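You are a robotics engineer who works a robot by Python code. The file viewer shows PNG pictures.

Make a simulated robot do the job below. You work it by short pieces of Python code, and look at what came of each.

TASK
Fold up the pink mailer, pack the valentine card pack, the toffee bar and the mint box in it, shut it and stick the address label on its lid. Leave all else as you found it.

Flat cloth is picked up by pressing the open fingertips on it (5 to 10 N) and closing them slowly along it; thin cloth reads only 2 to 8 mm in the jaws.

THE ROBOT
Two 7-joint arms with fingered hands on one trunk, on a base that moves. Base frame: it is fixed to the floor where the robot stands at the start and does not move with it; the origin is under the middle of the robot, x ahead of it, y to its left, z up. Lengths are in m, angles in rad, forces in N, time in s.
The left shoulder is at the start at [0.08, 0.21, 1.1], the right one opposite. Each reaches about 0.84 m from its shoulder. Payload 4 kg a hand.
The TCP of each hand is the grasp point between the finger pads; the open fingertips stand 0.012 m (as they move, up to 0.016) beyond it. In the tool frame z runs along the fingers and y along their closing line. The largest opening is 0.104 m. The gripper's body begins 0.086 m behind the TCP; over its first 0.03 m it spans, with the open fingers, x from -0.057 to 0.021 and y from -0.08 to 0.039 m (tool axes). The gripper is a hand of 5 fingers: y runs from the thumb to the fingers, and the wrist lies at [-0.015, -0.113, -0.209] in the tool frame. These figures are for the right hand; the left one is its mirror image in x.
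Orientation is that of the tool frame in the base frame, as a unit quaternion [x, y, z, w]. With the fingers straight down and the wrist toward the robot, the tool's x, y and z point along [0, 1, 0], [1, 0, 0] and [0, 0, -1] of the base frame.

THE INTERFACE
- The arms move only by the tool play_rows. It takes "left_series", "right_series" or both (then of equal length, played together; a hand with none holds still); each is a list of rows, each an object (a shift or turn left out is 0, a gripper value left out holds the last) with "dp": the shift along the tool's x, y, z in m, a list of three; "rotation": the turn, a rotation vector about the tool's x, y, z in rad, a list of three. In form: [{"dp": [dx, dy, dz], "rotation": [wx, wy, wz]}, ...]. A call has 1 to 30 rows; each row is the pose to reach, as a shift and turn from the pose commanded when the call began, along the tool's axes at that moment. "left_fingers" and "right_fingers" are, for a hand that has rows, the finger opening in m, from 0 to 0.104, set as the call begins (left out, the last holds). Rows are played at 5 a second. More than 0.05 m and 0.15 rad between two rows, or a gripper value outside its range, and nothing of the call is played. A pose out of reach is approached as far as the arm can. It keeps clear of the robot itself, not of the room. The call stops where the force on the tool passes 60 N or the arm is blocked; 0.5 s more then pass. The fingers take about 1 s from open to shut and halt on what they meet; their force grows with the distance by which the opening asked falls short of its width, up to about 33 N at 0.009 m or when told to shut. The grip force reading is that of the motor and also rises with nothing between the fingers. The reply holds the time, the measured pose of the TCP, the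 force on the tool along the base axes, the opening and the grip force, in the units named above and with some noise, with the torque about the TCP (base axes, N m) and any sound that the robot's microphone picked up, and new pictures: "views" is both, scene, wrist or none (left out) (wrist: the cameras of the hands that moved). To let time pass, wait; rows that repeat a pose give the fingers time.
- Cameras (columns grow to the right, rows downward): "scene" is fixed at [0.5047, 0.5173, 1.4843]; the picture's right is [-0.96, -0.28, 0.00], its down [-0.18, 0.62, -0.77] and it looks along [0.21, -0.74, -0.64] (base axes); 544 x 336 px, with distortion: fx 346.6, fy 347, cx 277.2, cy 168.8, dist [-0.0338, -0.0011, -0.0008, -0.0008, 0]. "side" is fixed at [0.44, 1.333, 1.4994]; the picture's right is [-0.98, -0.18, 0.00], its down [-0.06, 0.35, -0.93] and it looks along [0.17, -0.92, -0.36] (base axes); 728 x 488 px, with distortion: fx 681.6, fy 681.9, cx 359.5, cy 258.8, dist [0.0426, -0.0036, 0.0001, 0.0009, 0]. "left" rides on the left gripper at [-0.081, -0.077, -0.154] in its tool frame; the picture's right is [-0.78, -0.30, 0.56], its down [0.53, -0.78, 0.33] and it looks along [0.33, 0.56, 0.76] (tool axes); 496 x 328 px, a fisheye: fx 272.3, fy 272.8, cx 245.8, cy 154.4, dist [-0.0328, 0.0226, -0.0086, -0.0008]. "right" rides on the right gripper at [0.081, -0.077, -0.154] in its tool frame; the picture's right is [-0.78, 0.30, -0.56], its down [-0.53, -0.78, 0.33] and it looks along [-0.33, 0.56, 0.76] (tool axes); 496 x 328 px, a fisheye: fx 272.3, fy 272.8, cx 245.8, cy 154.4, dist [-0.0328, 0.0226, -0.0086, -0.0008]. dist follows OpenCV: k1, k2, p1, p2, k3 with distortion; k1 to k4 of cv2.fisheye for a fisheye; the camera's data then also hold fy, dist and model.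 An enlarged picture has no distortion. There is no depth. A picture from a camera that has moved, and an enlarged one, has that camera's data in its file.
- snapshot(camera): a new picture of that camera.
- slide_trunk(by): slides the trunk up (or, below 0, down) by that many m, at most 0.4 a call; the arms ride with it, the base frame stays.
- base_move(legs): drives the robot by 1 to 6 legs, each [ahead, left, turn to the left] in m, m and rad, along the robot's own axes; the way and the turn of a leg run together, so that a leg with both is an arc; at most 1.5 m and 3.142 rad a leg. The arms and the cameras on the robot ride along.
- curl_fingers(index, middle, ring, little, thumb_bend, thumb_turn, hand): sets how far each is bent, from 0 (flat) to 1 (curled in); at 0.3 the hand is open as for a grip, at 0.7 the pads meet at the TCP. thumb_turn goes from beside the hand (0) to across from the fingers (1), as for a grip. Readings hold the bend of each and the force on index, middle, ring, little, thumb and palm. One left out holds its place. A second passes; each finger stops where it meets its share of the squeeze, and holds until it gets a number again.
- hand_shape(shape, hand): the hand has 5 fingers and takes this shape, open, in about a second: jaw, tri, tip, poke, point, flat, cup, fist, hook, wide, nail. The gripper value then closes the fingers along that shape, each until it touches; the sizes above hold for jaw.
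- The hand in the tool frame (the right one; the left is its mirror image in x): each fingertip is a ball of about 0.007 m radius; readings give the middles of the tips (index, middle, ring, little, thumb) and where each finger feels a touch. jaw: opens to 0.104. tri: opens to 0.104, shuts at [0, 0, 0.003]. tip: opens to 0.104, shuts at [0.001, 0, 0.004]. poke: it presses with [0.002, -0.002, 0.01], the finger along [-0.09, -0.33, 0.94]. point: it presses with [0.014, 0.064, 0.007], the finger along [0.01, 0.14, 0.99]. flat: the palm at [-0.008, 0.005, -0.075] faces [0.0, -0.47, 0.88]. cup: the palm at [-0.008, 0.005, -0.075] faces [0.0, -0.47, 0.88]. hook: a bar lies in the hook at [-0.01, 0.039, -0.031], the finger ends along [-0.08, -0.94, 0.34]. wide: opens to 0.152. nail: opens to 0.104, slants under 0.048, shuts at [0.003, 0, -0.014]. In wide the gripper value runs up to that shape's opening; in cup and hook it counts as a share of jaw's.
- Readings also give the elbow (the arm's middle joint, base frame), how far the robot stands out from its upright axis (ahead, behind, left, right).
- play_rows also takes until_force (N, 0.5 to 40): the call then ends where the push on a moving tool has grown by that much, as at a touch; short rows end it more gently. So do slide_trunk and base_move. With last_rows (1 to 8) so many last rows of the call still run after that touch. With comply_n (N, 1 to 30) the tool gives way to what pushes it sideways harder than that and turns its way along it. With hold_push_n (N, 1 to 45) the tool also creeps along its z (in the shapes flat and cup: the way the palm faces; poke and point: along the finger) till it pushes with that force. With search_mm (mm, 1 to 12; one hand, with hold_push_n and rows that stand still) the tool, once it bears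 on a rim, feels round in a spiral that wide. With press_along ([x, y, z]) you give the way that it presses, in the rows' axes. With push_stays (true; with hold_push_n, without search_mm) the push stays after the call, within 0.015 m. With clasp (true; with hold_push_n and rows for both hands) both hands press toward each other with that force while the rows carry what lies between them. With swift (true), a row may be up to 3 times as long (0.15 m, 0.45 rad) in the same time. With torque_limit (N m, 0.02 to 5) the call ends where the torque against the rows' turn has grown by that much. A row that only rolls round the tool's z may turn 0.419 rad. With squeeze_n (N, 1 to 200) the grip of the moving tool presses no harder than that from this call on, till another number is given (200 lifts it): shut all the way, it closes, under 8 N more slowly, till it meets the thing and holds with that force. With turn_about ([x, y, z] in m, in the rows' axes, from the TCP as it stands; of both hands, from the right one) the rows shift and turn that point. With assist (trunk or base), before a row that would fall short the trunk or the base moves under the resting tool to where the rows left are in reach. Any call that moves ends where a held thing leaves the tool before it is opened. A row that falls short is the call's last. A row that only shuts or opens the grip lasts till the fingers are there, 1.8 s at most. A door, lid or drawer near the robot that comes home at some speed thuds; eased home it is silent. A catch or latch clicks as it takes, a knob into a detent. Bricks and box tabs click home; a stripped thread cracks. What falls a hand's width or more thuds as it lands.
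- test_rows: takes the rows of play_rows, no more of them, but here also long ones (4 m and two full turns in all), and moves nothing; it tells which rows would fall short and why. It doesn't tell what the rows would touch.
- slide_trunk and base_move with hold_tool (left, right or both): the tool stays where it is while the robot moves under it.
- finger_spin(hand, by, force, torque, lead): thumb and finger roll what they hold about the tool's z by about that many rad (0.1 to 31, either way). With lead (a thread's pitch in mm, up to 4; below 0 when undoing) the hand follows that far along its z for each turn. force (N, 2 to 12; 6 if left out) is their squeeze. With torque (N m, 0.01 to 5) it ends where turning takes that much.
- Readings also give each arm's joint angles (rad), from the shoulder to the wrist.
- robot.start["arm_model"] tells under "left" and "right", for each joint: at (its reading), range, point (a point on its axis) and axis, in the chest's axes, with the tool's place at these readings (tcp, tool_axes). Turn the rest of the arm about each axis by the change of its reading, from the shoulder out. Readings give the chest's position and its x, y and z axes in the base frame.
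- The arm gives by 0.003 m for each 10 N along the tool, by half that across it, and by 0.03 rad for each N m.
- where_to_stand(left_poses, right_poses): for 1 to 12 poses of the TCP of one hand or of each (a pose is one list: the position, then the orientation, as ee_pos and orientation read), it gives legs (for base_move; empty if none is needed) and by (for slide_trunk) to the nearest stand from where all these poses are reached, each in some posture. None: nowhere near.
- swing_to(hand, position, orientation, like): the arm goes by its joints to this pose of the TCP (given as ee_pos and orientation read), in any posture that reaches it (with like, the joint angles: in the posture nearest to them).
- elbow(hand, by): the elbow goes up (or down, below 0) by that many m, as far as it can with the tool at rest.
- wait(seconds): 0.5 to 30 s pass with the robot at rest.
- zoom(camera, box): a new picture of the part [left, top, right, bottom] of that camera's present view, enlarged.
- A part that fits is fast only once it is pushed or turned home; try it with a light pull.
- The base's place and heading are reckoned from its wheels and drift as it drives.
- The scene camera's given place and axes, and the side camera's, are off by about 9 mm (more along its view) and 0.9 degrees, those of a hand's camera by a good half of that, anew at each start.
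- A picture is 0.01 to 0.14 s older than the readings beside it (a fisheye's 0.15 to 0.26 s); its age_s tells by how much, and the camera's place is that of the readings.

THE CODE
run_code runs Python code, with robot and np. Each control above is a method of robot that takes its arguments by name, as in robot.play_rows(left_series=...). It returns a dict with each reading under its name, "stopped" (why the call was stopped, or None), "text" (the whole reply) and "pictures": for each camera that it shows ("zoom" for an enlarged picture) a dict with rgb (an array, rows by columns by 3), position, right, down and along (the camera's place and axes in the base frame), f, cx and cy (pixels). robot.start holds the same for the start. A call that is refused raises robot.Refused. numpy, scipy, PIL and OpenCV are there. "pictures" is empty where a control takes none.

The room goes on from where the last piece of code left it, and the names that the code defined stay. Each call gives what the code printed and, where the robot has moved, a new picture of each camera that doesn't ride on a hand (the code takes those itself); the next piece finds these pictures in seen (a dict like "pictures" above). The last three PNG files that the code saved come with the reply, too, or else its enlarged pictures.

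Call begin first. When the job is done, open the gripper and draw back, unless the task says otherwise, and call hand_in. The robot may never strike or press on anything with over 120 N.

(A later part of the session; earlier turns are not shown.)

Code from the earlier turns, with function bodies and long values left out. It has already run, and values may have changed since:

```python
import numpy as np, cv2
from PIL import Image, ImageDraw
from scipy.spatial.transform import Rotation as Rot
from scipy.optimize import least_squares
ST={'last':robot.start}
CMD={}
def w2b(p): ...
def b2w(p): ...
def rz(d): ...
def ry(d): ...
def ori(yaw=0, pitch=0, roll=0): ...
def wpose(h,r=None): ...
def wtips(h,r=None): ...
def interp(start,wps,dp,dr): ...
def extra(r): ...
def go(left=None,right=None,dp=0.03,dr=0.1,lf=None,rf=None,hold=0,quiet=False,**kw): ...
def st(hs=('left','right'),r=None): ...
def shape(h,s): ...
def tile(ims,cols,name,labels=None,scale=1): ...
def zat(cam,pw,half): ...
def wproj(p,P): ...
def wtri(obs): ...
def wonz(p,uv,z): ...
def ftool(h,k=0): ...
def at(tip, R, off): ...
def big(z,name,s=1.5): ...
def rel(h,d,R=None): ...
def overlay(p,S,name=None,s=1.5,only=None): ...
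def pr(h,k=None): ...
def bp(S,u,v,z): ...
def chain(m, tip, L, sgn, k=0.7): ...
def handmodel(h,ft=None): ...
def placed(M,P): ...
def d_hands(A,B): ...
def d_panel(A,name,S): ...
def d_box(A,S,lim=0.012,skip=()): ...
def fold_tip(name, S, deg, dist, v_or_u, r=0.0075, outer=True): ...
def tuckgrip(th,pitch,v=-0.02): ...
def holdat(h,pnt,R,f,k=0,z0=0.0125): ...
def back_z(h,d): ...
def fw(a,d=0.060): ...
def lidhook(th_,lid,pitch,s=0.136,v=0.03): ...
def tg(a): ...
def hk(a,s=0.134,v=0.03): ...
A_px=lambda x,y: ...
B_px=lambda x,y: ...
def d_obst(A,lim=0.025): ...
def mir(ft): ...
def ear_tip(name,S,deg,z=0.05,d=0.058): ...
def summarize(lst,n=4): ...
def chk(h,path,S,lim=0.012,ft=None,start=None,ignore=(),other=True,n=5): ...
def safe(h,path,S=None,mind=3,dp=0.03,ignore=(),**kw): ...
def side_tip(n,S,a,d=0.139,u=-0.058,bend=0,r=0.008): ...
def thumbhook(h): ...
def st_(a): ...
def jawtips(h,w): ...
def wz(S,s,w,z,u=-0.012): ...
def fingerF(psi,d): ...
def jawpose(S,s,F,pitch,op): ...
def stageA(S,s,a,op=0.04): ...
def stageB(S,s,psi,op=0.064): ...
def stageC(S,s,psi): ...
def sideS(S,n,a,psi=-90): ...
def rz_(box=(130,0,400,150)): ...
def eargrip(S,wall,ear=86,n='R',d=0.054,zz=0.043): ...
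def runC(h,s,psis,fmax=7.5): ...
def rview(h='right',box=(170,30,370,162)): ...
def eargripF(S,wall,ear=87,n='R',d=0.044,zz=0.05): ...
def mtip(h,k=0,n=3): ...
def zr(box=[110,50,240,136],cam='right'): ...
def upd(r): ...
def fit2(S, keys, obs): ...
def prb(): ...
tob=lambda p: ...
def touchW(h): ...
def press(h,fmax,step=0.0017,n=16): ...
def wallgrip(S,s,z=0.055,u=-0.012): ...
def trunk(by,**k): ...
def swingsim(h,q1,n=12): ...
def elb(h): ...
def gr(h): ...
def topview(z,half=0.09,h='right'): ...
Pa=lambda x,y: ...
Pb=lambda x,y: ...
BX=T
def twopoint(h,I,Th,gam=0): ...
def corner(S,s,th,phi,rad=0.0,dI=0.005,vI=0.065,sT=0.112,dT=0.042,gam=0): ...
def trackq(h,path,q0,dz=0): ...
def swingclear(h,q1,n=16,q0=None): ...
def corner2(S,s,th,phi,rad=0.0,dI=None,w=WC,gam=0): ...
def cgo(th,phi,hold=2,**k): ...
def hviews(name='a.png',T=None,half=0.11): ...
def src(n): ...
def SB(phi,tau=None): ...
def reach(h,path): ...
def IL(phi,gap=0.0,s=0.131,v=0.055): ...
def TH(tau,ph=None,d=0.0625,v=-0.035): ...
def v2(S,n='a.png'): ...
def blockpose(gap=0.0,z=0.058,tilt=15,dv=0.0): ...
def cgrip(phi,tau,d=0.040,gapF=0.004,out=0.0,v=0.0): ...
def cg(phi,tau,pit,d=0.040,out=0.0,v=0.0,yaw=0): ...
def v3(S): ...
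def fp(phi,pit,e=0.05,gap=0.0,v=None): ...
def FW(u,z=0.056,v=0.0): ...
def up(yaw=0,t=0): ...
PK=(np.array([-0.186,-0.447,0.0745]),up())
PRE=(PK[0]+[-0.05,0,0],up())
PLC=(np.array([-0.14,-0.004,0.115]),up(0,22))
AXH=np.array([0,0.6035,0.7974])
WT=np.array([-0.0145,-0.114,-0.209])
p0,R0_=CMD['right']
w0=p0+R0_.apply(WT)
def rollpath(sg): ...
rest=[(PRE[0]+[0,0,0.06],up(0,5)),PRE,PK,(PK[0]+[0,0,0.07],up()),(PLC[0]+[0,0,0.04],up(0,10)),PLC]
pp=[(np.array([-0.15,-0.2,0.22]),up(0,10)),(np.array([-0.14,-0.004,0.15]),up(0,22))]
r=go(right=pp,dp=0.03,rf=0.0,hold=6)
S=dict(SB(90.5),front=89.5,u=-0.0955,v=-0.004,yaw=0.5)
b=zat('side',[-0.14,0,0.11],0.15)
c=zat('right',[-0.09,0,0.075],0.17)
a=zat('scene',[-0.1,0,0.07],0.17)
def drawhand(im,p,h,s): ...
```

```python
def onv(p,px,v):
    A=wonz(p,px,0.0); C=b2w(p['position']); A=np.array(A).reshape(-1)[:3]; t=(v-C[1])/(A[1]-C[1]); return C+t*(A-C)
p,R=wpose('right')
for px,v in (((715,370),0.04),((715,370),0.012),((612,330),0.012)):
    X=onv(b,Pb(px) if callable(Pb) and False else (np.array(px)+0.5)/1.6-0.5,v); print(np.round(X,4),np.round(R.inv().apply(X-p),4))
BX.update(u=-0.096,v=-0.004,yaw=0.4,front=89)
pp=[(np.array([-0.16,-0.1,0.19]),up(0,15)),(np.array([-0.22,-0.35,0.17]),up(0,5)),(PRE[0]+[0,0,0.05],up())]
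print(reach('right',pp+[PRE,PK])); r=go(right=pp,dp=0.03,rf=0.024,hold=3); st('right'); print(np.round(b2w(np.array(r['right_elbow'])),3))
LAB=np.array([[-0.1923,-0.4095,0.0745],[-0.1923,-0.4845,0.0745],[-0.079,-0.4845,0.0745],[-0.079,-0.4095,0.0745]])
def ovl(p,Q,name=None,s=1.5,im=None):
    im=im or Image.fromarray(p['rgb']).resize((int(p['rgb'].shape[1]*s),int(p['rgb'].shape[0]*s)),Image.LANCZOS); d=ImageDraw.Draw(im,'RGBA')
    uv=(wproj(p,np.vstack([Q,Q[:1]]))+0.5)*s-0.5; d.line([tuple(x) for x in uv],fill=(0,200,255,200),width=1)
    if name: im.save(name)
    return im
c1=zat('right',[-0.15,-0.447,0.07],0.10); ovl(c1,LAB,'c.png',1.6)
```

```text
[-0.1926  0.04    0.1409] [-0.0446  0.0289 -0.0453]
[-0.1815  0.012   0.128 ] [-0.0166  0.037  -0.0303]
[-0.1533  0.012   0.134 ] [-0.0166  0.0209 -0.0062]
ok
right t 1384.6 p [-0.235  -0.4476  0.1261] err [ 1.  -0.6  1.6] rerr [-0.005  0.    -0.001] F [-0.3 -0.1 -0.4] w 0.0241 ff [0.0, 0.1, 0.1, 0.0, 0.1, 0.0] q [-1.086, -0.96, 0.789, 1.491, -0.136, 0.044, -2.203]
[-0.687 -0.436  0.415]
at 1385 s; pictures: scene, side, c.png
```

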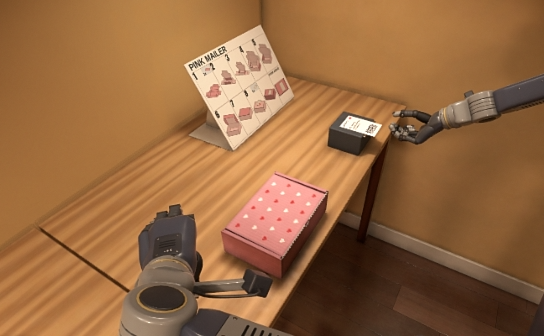

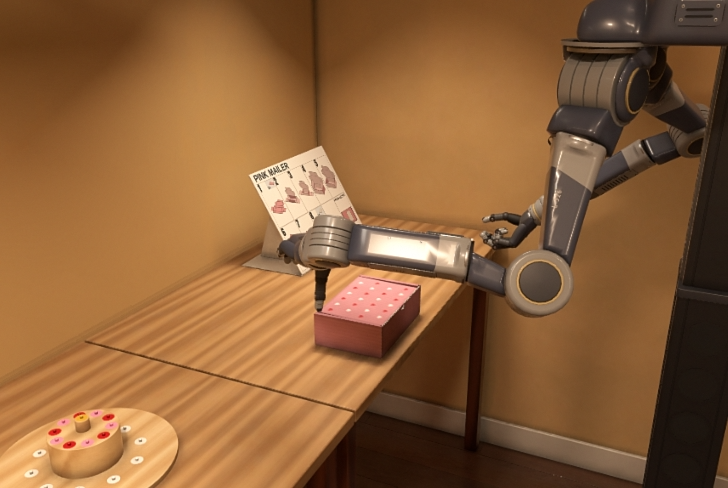

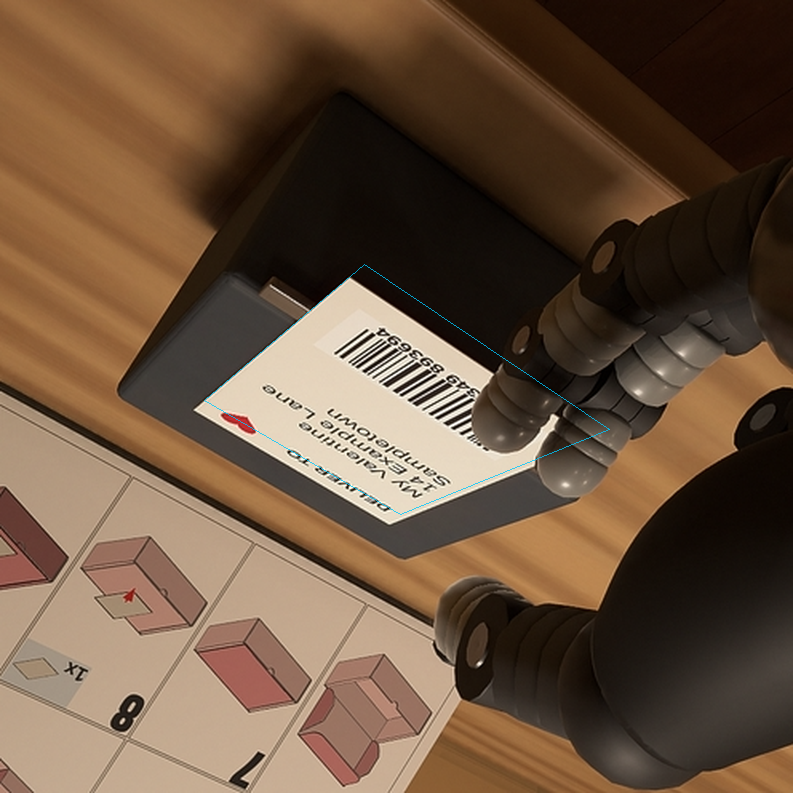

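```python
r=go(right=(np.array([-0.20,-0.41,0.17]),up(0,25)),dp=0.025,hold=3); robot.wait(seconds=0.5)
c2=zat('right',[-0.15,-0.447,0.07],0.10)
r=go(right=[(PRE[0]+[0,0,0.05],up()),PRE],dp=0.02,hold=3); r=upd(robot.wait(seconds=0.5)); st('right')
c3=zat('right',[-0.16,-0.447,0.07],0.08)
tile([ovl(c2,LAB,None,1.6),ovl(c3,LAB,None,1.6)],2,'c.png')
a=zat('scene',[-0.19,-0.445,0.07],0.12); drawhand(ovl(a,LAB,None,1.8),a,'right',1.8).save('a.png')
b=zat('side',[-0.19,-0.445,0.07],0.14); drawhand(ovl(b,LAB,None,1.4),b,'right',1.4).save('b.png')
```

```text
right t 1392.1 p [-0.2347 -0.4468  0.0752] err [1.3 0.2 0.7] rerr [-0.001  0.001 -0.001] F [-0.3  0.1 -0.1] w 0.0241 ff [0.0, 0.0, 0.0, 0.0, 0.0, 0.0] q [-1.124, -0.843, 0.784, 1.288, 0.206, 0.147, -2.597]
at 1394 s; pictures: scene, side, c.png, a.png, b.png
```

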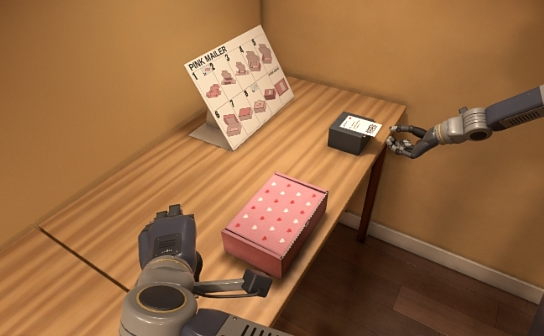

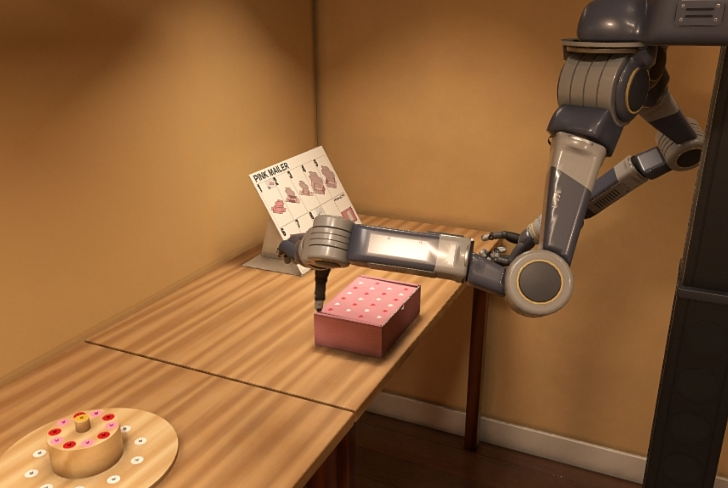

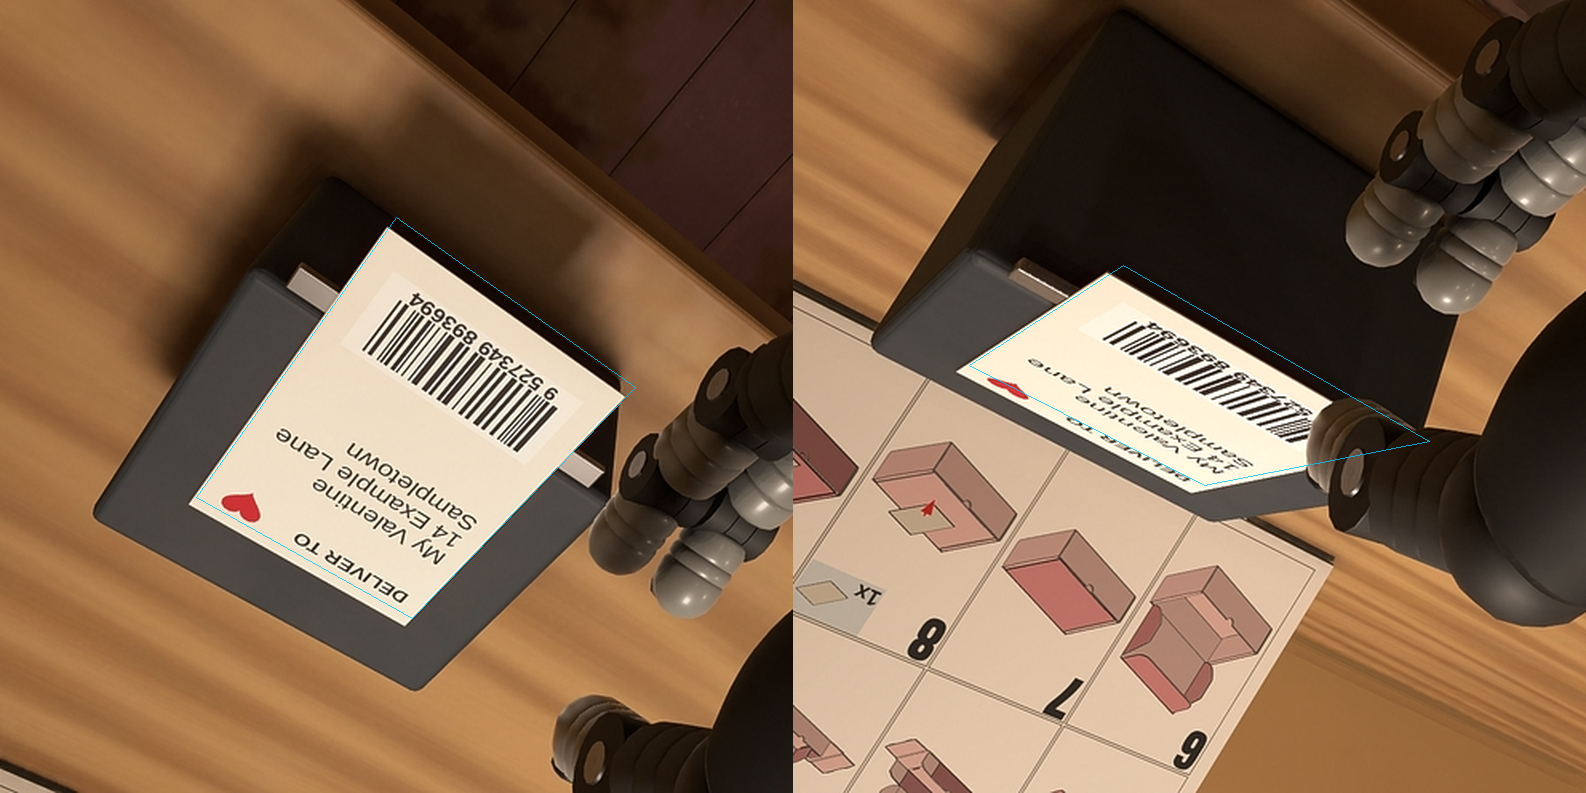

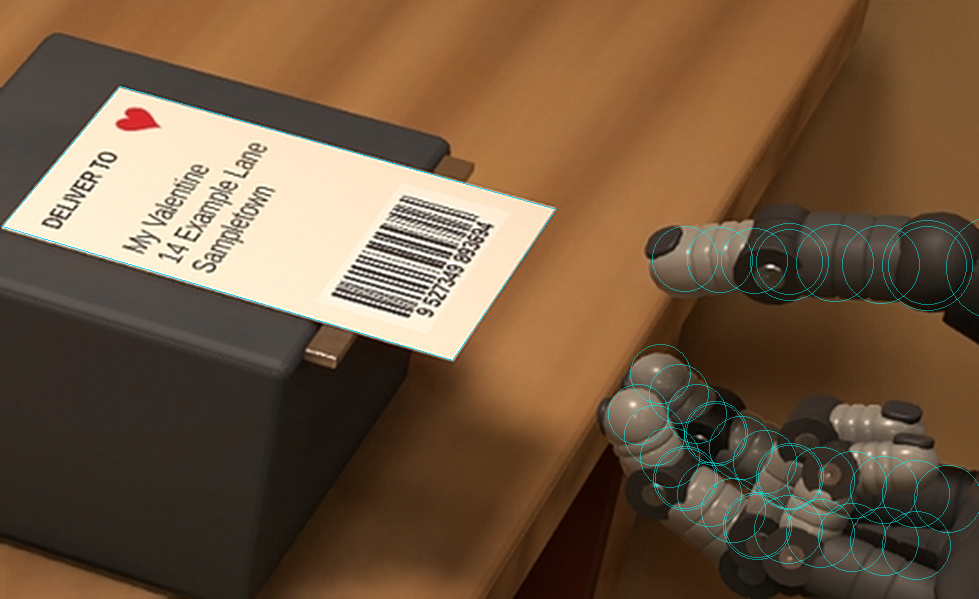

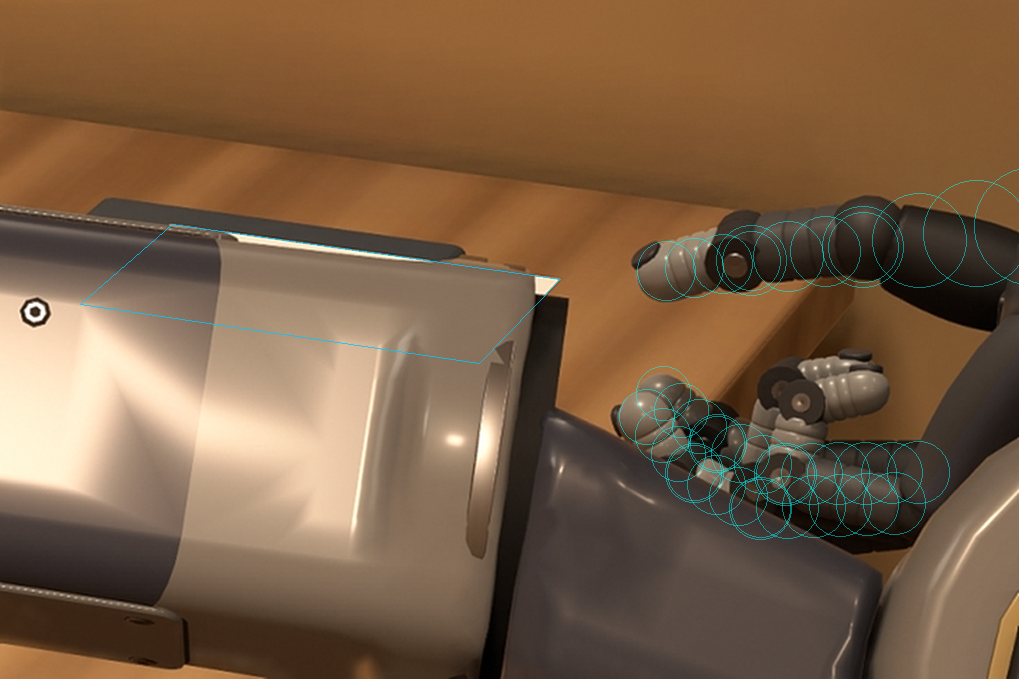

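```python
U=lambda px,s=1.6:(np.array(px,float)+0.5)/s-0.5
print('NR',wtri([(c1,U((350,279))),(c2,U((388,228))),(c3,U((316,273)))]))
print('FR',wtri([(c1,U((194,410))),(c2,U((189,504))),(c3,U((164,371)))]))
print('FL',wtri([(c1,U((390,524))),(c2,U((405,626))),(c3,U((400,493)))]))
print('NL',wonz(c2,U((626,397)),0.0745))
for px in ((555,209),(453,360),(2,228),(119,87),(474,163),(336,357),(335,366)): print(px,np.round(wonz(a,U(px,1.8),0.0745),4))
print('bar',wonz(c2,U((286,285)),0.0735),wonz(c2,U((299,268)),0.0735),wonz(c2,U((604,471)),0.0735))
```

```text
NR (array([-0.1891, -0.4852,  0.0766]), array([0.001 , 0.0006, 0.0008]))
FR (array([-0.0777, -0.4858,  0.0775]), array([0.001 , 0.0006, 0.0009]))
FL (array([-0.0777, -0.4112,  0.078 ]), array([0.0008, 0.0004, 0.0006]))
NL [-0.1883 -0.4094  0.0745]
(555, 209) [-0.1921 -0.4844  0.0745]
(453, 360) [-0.1924 -0.4097  0.0745]
(2, 228) [-0.0793 -0.4088  0.0745]
(119, 87) [-0.0787 -0.4841  0.0745]
(474, 163) [-0.1682 -0.4946  0.0745]
(336, 357) [-0.1685 -0.3972  0.0745]
(335, 366) [-0.1696 -0.3936  0.0745]
bar [-0.1576 -0.4969  0.0735] [-0.164  -0.4965  0.0735] [-0.1643 -0.3984  0.0735]
at 1394 s; pictures: none, as the robot has not moved
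```

```python
PK=(np.array([-0.1845,-0.4475,0.0752]),up())
r=go(right=[(PK[0]+[-0.02,0,0],up()),PK],dp=0.007,hold=2); pr('right')
for w in (0.014,0.007):
    r=go(right=PK,rf=w,hold=5,squeeze_n=4); pr('right'); print(np.round(wtips('right')[[0,1,4]],4))
c3=zat('right',[-0.17,-0.447,0.075],0.06); big(c3,'c.png',1.4)
a=zat('scene',[-0.17,-0.445,0.07],0.10); big(a,'a.png',1.6)
```

```text
r [-0.1829 -0.4478  0.0776] F [0.8 0.9 0.4] [0.0, 0.0, 0.0, 0.1, 0.0, 0.1] None
r [-0.1829 -0.4476  0.0775] F [ 0.2  0.4 -0.7] [0.0, 0.0, 0.1, 0.0, 0.1, 0.1] None
[[-0.1784 -0.4568  0.0633]
 [-0.1789 -0.4383  0.064 ]
 [-0.1805 -0.4472  0.092 ]]
r [-0.1829 -0.4476  0.0775] F [-0.1  0.1  0.7] [0.0, 0.1, 0.0, 0.0, 0.1, 0.0] None
[[-0.1785 -0.4569  0.0661]
 [-0.1788 -0.4392  0.0667]
 [-0.1805 -0.4476  0.0882]]
at 1402 s; pictures: scene, side, c.png, a.png
```

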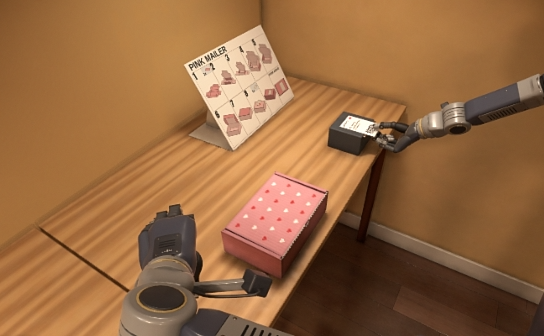

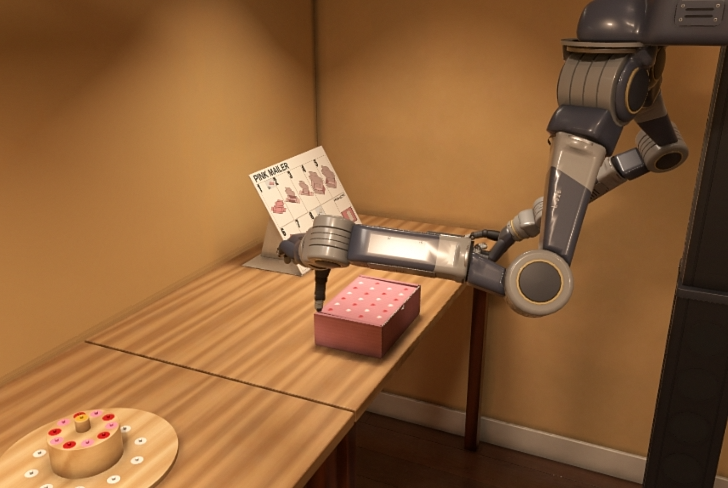

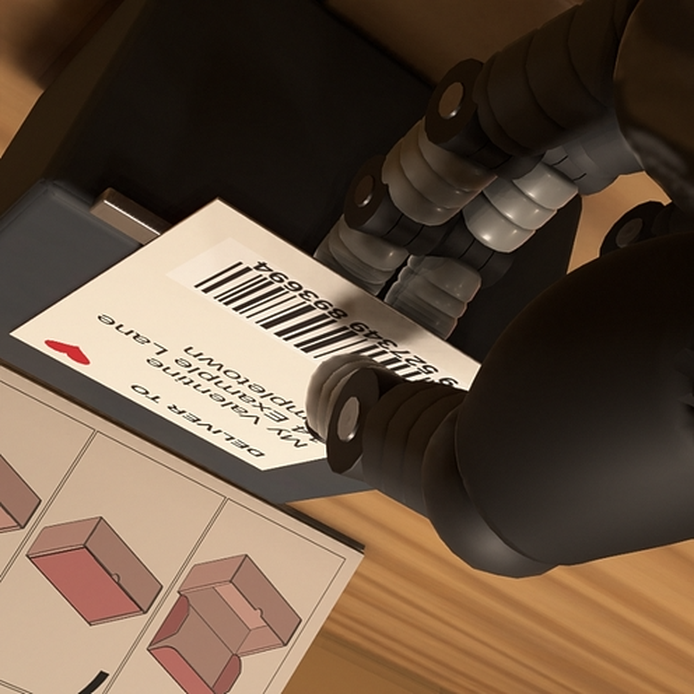

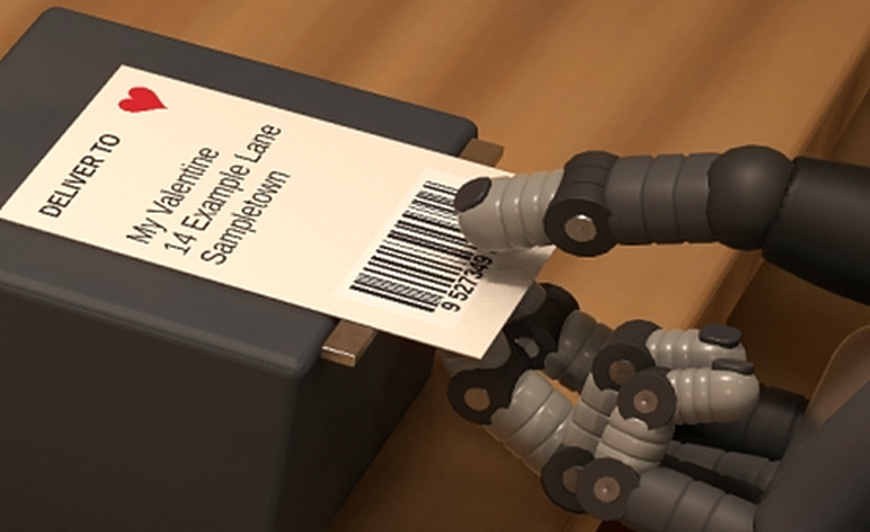

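```python
r=go(right=rel('right',[0,0,-0.0015]),dp=0.003,hold=2); pr('right')
r=go(right=CMD['right'],rf=0.0,hold=9,squeeze_n=5); pr('right'); print(r['right_width'],r.get('right_grip force'),np.array(r['right_fingertips'])[[0,1,4]],np.round(wtips('right')[[0,1,4]],4))
r=upd(robot.wait(seconds=1)); pr('right')
c3=zat('right',[-0.15,-0.447,0.075],0.08); ovl(c3,LAB,'c.png',1.4)
a=zat('scene',[-0.15,-0.445,0.07],0.11); ovl(a,LAB,'a.png',1.6)
```

```text
r [-0.1833 -0.4489  0.0758] F [-0.1  0.9  0.1] [0.0, 0.0, 0.0, 0.0, 0.0, 0.1] None
r [-0.1833 -0.4487  0.0758] F [-0.5  1.   0.1] [2.0, 2.2, 0.0, 0.0, 4.2, 0.1] [[0.0078, -0.0005, 0.0039], [-0.0094, -0.0011, 0.0036], None, None, [0.0002, -0.0008, 0.0024]]
0.0 None [[ 0.0079  0.0047  0.0044]
 [-0.0093  0.0051  0.0038]
 [-0.0005 -0.0068  0.0033]] [[-0.1789 -0.4566  0.0711]
 [-0.1795 -0.4394  0.0707]
 [-0.18   -0.4482  0.0826]]
r [-0.1832 -0.4487  0.0758] F [ 0.4  0.6 -0.2] [2.0, 2.2, 0.0, 0.0, 4.3, 0.1] [[0.0072, -0.0013, 0.0022], [-0.0086, -0.0005, 0.0032], None, None, [0.0003, -0.0015, 0.0032]]
at 1409 s; pictures: scene, side, c.png, a.png
```

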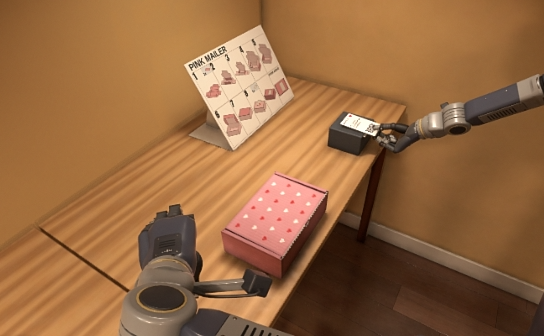

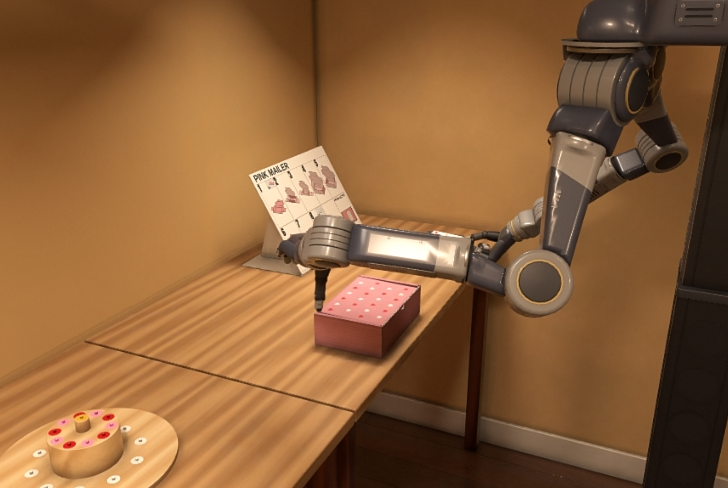

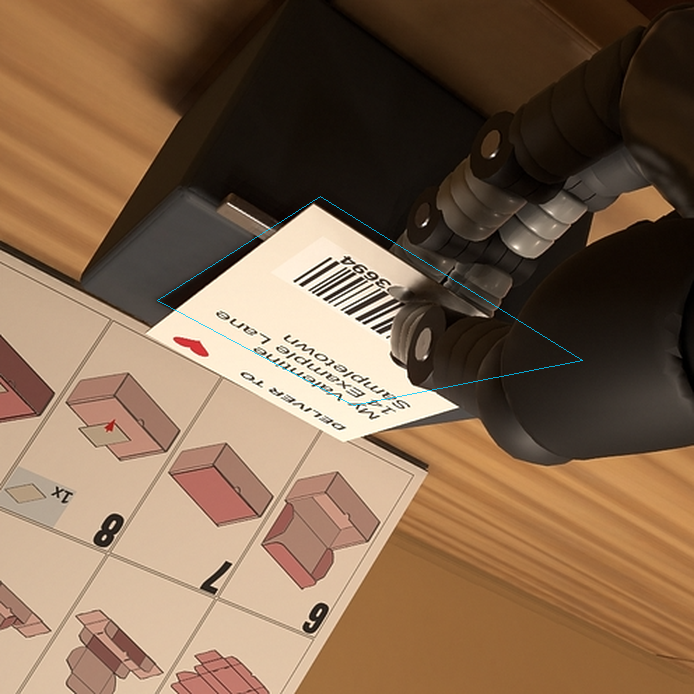

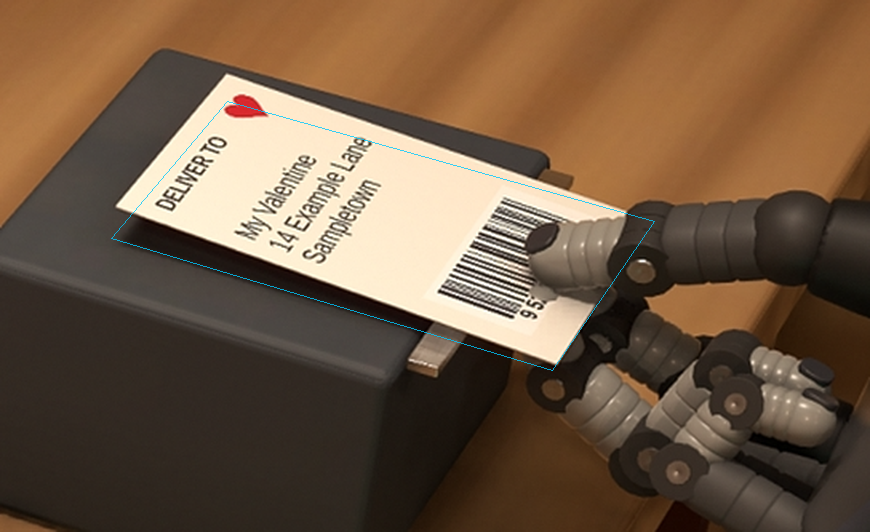

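```python
r=go(right=rel('right',[-0.003,0,0.03]),dp=0.005,hold=1); pr('right')
pp=[(np.array([-0.18,-0.43,0.15]),up(0,5)),(np.array([-0.16,-0.2,0.17]),up(0,12)),(np.array([-0.14,-0.004,0.16]),up(0,22))]
print(reach('right',pp)); r=go(right=pp,dp=0.016,dr=0.05,hold=3); pr('right')
pL=[(np.array([-0.05,0.30,0.30]),ori(-45,25))]; print(reach('left',pL)); r=go(left=pL,dp=0.03,hold=2)
r=upd(robot.wait(seconds=0.5))
a=zat('scene',[-0.095,0,0.11],0.16); big(a,'a.png',2); b=zat('side',[-0.095,0,0.11],0.15); big(b,'b.png',1.6); c=zat('right',[-0.09,0,0.12],0.12); big(c,'c.png',1.6)
```

```text
r [-0.1863 -0.4475  0.1042] F [-0.5  0.6  0.3] [1.9, 2.5, 0.0, 0.1, 4.3, 0.1] [[0.0082, -0.0009, 0.0022], [-0.0074, -0.0016, 0.003], None, None, [0.0002, -0.0002, 0.0033]]
ok
r [-0.1391 -0.0056  0.1604] F [0.9 0.2 0.1] [1.9, 2.3, 0.0, 0.0, 4.2, 0.0] [[0.0078, -0.0003, 0.0026], [-0.0078, -0.0014, 0.0028], None, None, [-0.0001, -0.0007, 0.0031]]
ok
at 1425 s; pictures: scene, side, a.png, b.png, c.png
```

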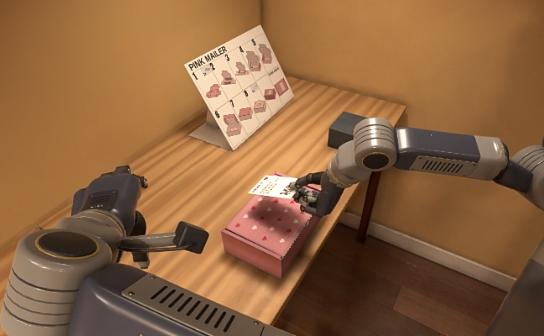

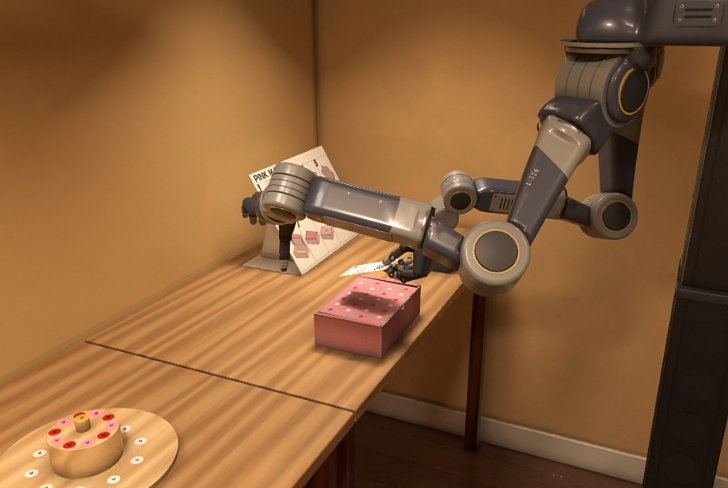

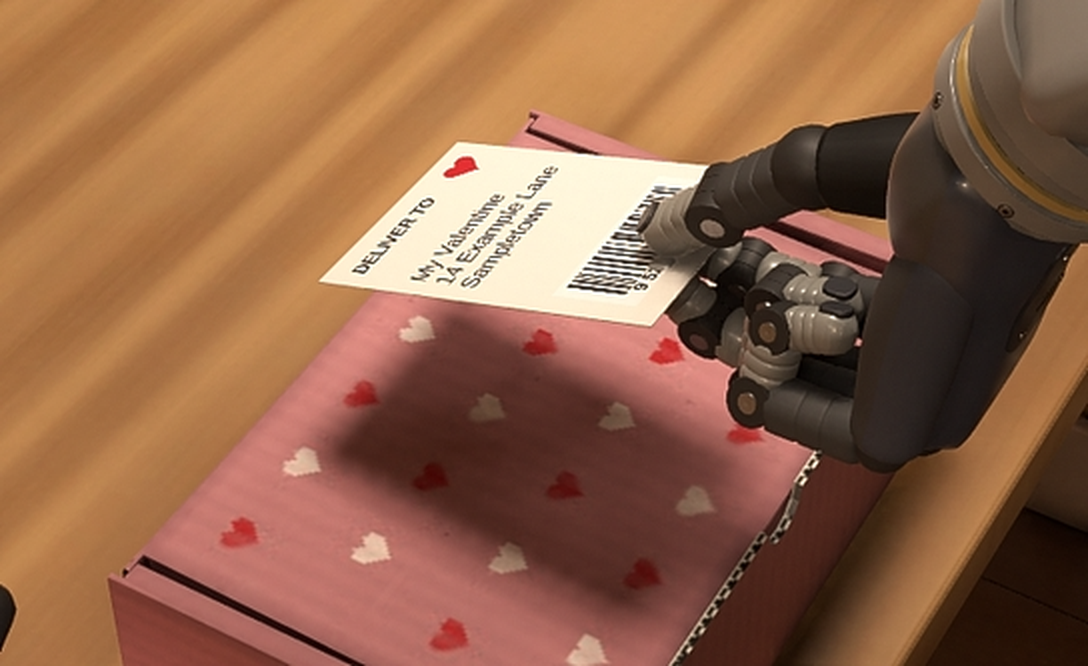

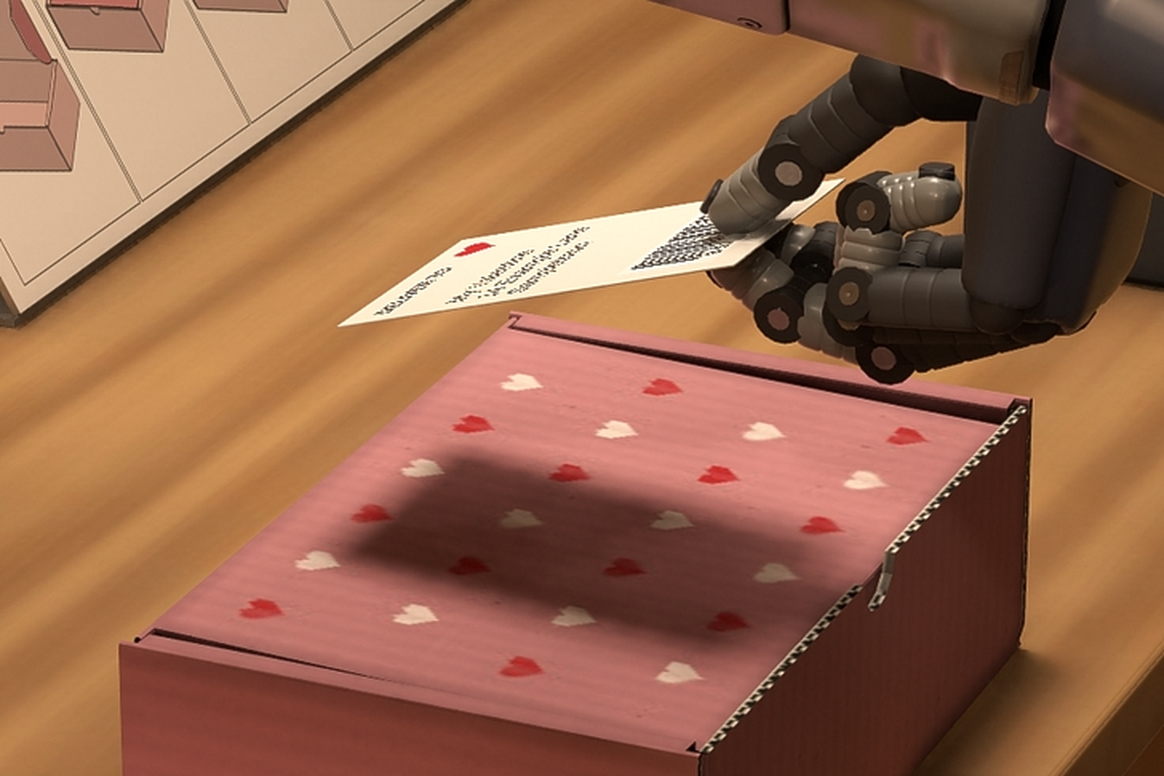

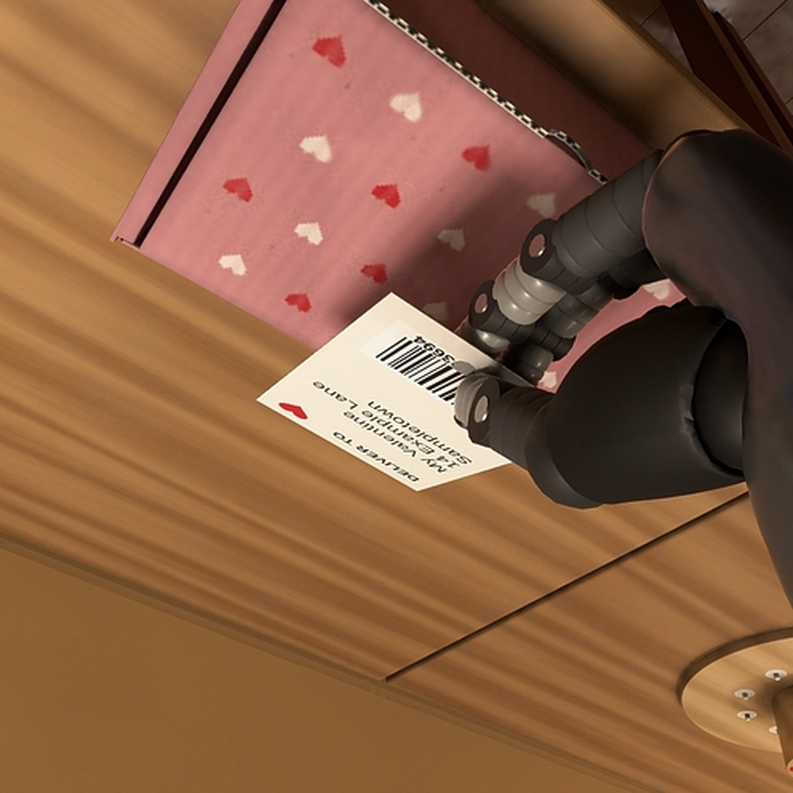

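```python
A_=lambda px:(a,U(px,2)); B_=lambda px:(b,U(px)); C_=lambda px:(c,U(px))
FLp=wtri([A_((319,282)),B_((338,326))]); FRp=wtri([A_((458,142)),B_((461,239))])
print('FL',FLp,wtri([A_((319,282)),B_((338,326)),C_((418,491))])); print('FR',FRp,wtri([A_((458,142)),B_((461,239)),C_((257,400))]))
print('NR',wtri([B_((844,179)),C_((391,292))])); print('NL',wtri([A_((652,326)),B_((733,265))]))
LW,LL=0.075,0.1135; LC=np.array([[LL/2,LW/2,0],[LL/2,-LW/2,0],[-LL/2,LW/2,0],[-LL/2,-LW/2,0]])
def fitlab(obs,x0):
    def f(x):
        Q=Rot.from_rotvec(x[3:]).apply(LC)+x[:3]; return np.concatenate([(wproj(p,Q[k])[0]-px)/p['f']*np.linalg.norm(w2b(Q[k])-p['position'])*1000 for k,(p,px) in obs])
    s=least_squares(f,x0); return s.x,np.round(s.fun,1)
obs=[(0,A_((319,282))),(0,B_((338,326))),(1,A_((458,142))),(1,B_((461,239))),(2,A_((652,326))),(3,B_((844,179)))]
x,e=fitlab(obs,np.array([-0.09,0,0.145,0,0.3,0])); print(np.round(x[:3],4),Rot.from_rotvec(x[3:]).as_euler('ZYX',degrees=True),e)
p,R=wpose('right'); LT=R.inv().apply(Rot.from_rotvec(x[3:]).apply(LC)+x[:3]-p); print('in tool',np.round(LT,4))
x2,e2=fitlab([(0,C_((418,491))),(1,C_((257,400))),(3,C_((391,292)))],x); print(np.round(x2[:3],4),Rot.from_rotvec(x2[3:]).as_euler('ZYX',degrees=True))
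print('lid BL',wtri([A_((143,556)),B_((153,629))]),wonz(a,U((143,556),2),0.0755),wonz(b,U((153,629)),0.0755))
print('lid BR',wtri([A_((529,129)),B_((509,327))]),wonz(a,U((529,129),2),0.0755),wonz(b,U((509,327)),0.0755),wonz(c,U((140,246)),0.0755))
print('notch',wonz(a,U((817,455),2),0.075),wonz(a,U((775,522),2),0.075),wonz(b,U((891,552)),0.075),wonz(b,U((858,588)),0.075),wonz(c,U((551,130)),0.075),wonz(c,U((592,167)),0.075))
X=onv(b,U((884,357)),0.009); print('PIP',X,R.inv().apply(X-p))
```

```text
FL (array([-0.0412,  0.0339,  0.1319]), array([0.0004, 0.0004])) (array([-0.0407,  0.0339,  0.1327]), array([0.0006, 0.0012, 0.0017]))
FR (array([-0.0396, -0.042 ,  0.1282]), array([0.0001, 0.0001])) (array([-0.0403, -0.0403,  0.1298]), array([0.0003, 0.0009, 0.0009]))
NR (array([-0.1477, -0.0432,  0.1634]), array([0.0016, 0.0016]))
NL (array([-0.1489,  0.0295,  0.165 ]), array([0.0003, 0.0003]))
[-0.0943 -0.006   0.1467] [ 1.6247 17.2986  2.7587] [ 0.4 -0.2 -0.3 -0.1  0.   0.2 -0.1  0.1  0.1  0.3 -0.2 -0.2]
in tool [[-0.0383 -0.0101  0.1019]
 [ 0.0366 -0.0071  0.1042]
 [-0.0353 -0.0007 -0.0111]
 [ 0.0396  0.0023 -0.0089]]
[-0.09   -0.0033  0.1463] [ 1.4514 17.3327  3.2516]
lid BL (array([-0.0249,  0.1056,  0.0742]), array([0.0003, 0.0003])) [-0.0254  0.1065  0.0755] [-0.0266  0.1082  0.0755]
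lid BR (array([-0.0204, -0.1124,  0.0729]), array([0.0002, 0.0002])) [-0.0223 -0.1099  0.0755] [-0.0229 -0.1068  0.0755] [-0.0208 -0.1069  0.0755]
notch [-0.1739 -0.0274  0.075 ] [-0.1753  0.0021  0.075 ] [-0.1761 -0.0124  0.075 ] [-0.1766  0.0113  0.075 ] [-0.1721 -0.0129  0.075 ] [-0.1708  0.0082  0.075 ]
PIP [-0.1815  0.009   0.1383] [-0.0145  0.0365 -0.0312]
at 1425 s; pictures: none, as the robot has not moved
```

```python
p,R=CMD['right']; Rlab=Rot.from_rotvec(x[3:]); pm,Rm=wpose('right')
RLT=Rm.inv()*Rlab                      # label frame in the tool frame
FE=LT[:2].mean(0)                      # far edge centre in the tool frame
Rt=rz(0.85)*ry(22)*RLT.inv()
def LP_(dz,du=0,dv=0): return at([-0.0398+du,-0.0017+dv,0.0755+dz],Rt,FE)
print(reach('right',[LP_(0.04),LP_(0.0)])); P=LP_(0); print('PIP',P[0]+P[1].apply([-0.0145,0.0365,-0.0312]), chk('right',[LP_(0.04),LP_(0)],SB(90.5),lim=0.02))
r=go(right=[LP_(0.04),LP_(0.006)],dp=0.008,dr=0.04,hold=3); st('right')
shape('left','poke'); r=upd(robot.wait(seconds=1)); print(np.array(r['left_fingertips']))
p,R=wpose('right'); Q=(p+R.apply(LT))[[0,1,3,2]]
TG=rz(0.85).apply(LC)[[0,1,3,2]]+[-0.0965,-0.0025,0.0755]
a=zat('scene',[-0.095,0,0.09],0.16); ovl(a,TG,'a.png',2,ovl(a,Q,None,2)); b=zat('side',[-0.095,0,0.09],0.15); ovl(b,TG,'b.png',1.6,ovl(b,Q,None,1.6))
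```

```text
ok
PIP [-0.1801  0.0121  0.0948] [(18, 'ring', 'front'), (19, 'ring', 'lid'), (20, 'ring', 'tuck')]
right t 1429.7 p [-0.1343 -0.0013  0.1206] err [ 1.5 -0.1  0.5] rerr [-0.003 -0.002 -0.002] F [ 0.  -0.1  0.3] w 0.0 ff [1.9, 2.3, 0.0, 0.0, 4.2, 0.0] q [-1.339, 0.424, 0.925, 1.299, -0.593, -1.175, -2.649]
    right_touch [[0.0082, -0.001, 0.0028], [-0.008, -0.0007, 0.0028], None, None, [0.0004, -0.0013, 0.003]]
[[-0.0028 -0.0013  0.0037]
 [ 0.0092 -0.0037 -0.0467]
 [ 0.0252 -0.0069 -0.0543]
 [ 0.0365 -0.0095 -0.0623]
 [-0.0059 -0.0032 -0.0409]]
at 1432 s; pictures: scene, side, a.png, b.png
```

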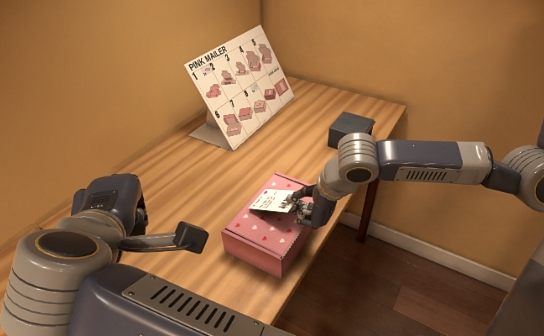

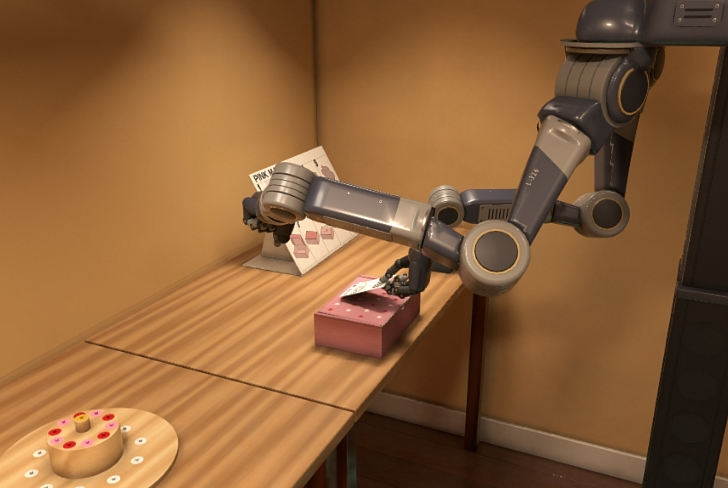

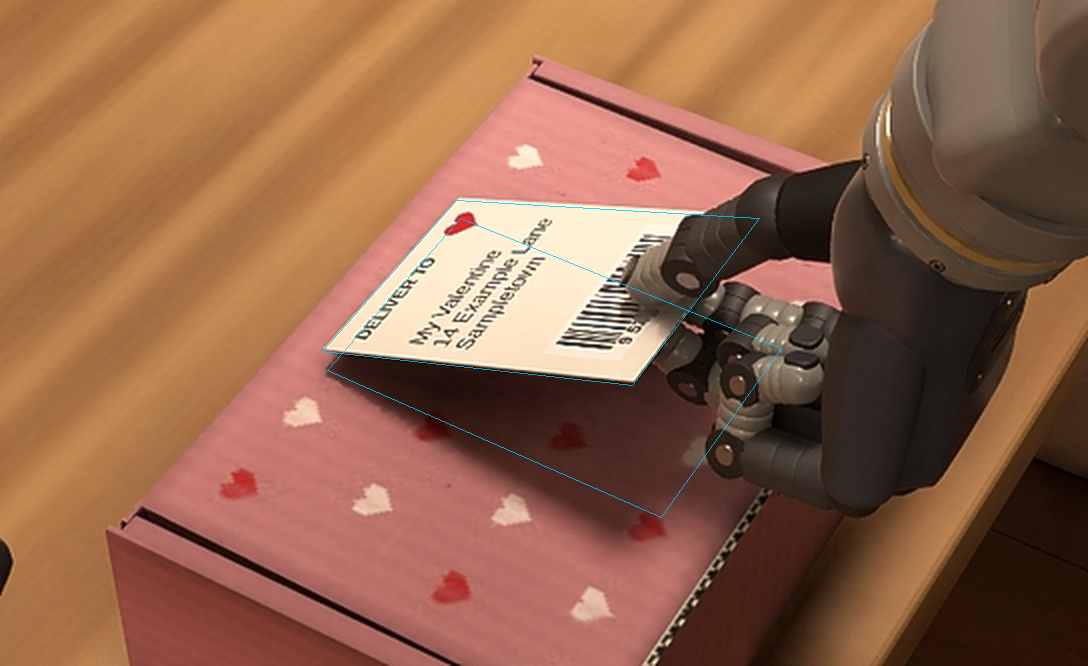

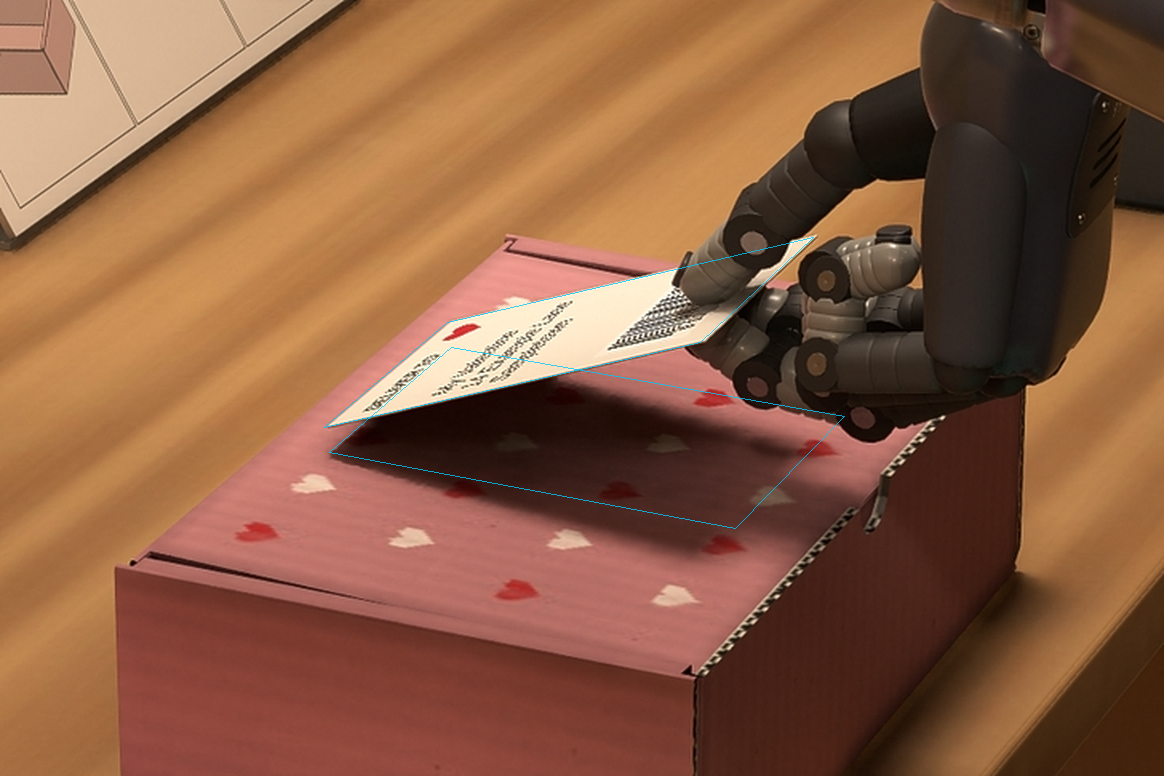

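```python
r=go(right=LP_(-0.0025,du=-0.001),dp=0.003,hold=3); st('right')
iL=ftool('left',0); RLp=ori(-60,15); LT0=np.array([-0.0445,-0.002,0.0836])
pL=[at(LT0+[0.01,0.06,0.09],RLp,iL),at(LT0+[0.002,0,0.03],RLp,iL),at(LT0+[0,0,0.012],RLp,iL)]
print(reach('left',pL+[at(LT0-[0,0,0.01],RLp,iL)]),chk('left',pL,SB(90.5),lim=0.02))
r=go(left=pL[:2],dp=0.025,hold=1); r=go(left=pL[2],dp=0.008,hold=3); pr('left',0)
p,R=wpose('right'); Q=(p+R.apply(LT))[[0,1,3,2]]
a=zat('scene',[-0.085,0,0.09],0.13); drawhand(ovl(a,TG,None,2),a,'left',2).save('a.png'); b=zat('side',[-0.085,0,0.09],0.13); drawhand(ovl(b,TG,None,1.6),b,'left',1.6).save('b.png')
c=zat('left',[-0.07,0,0.08],0.09); ovl(c,TG,'c.png',1.5)
```

```text
right t 1433.6 p [-0.1345 -0.0014  0.112 ] err [ 2.3 -0.1  0.4] rerr [-0.003  0.    -0.   ] F [ 0.2 -0.   0.7] w 0.0 ff [2.0, 2.3, 0.1, 0.1, 4.2, 0.0] q [-1.337, 0.417, 0.922, 1.278, -0.593, -1.152, -2.635]
    right_touch [[0.0083, -0.0003, 0.0027], [-0.0083, -0.0014, 0.0036], None, None, [-0.0006, -0.0009, 0.003]]
ok [(13, 'index', 'lid'), (17, 'cam', 'other wrist')]
l [-0.0468 -0.0043  0.0965] F [ 0.2 -0.5  0.9] [0.0, 0.0, 0.1, 0.1, 0.0, 0.0] None
at 1439 s; pictures: scene, side, a.png, b.png, c.png
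```

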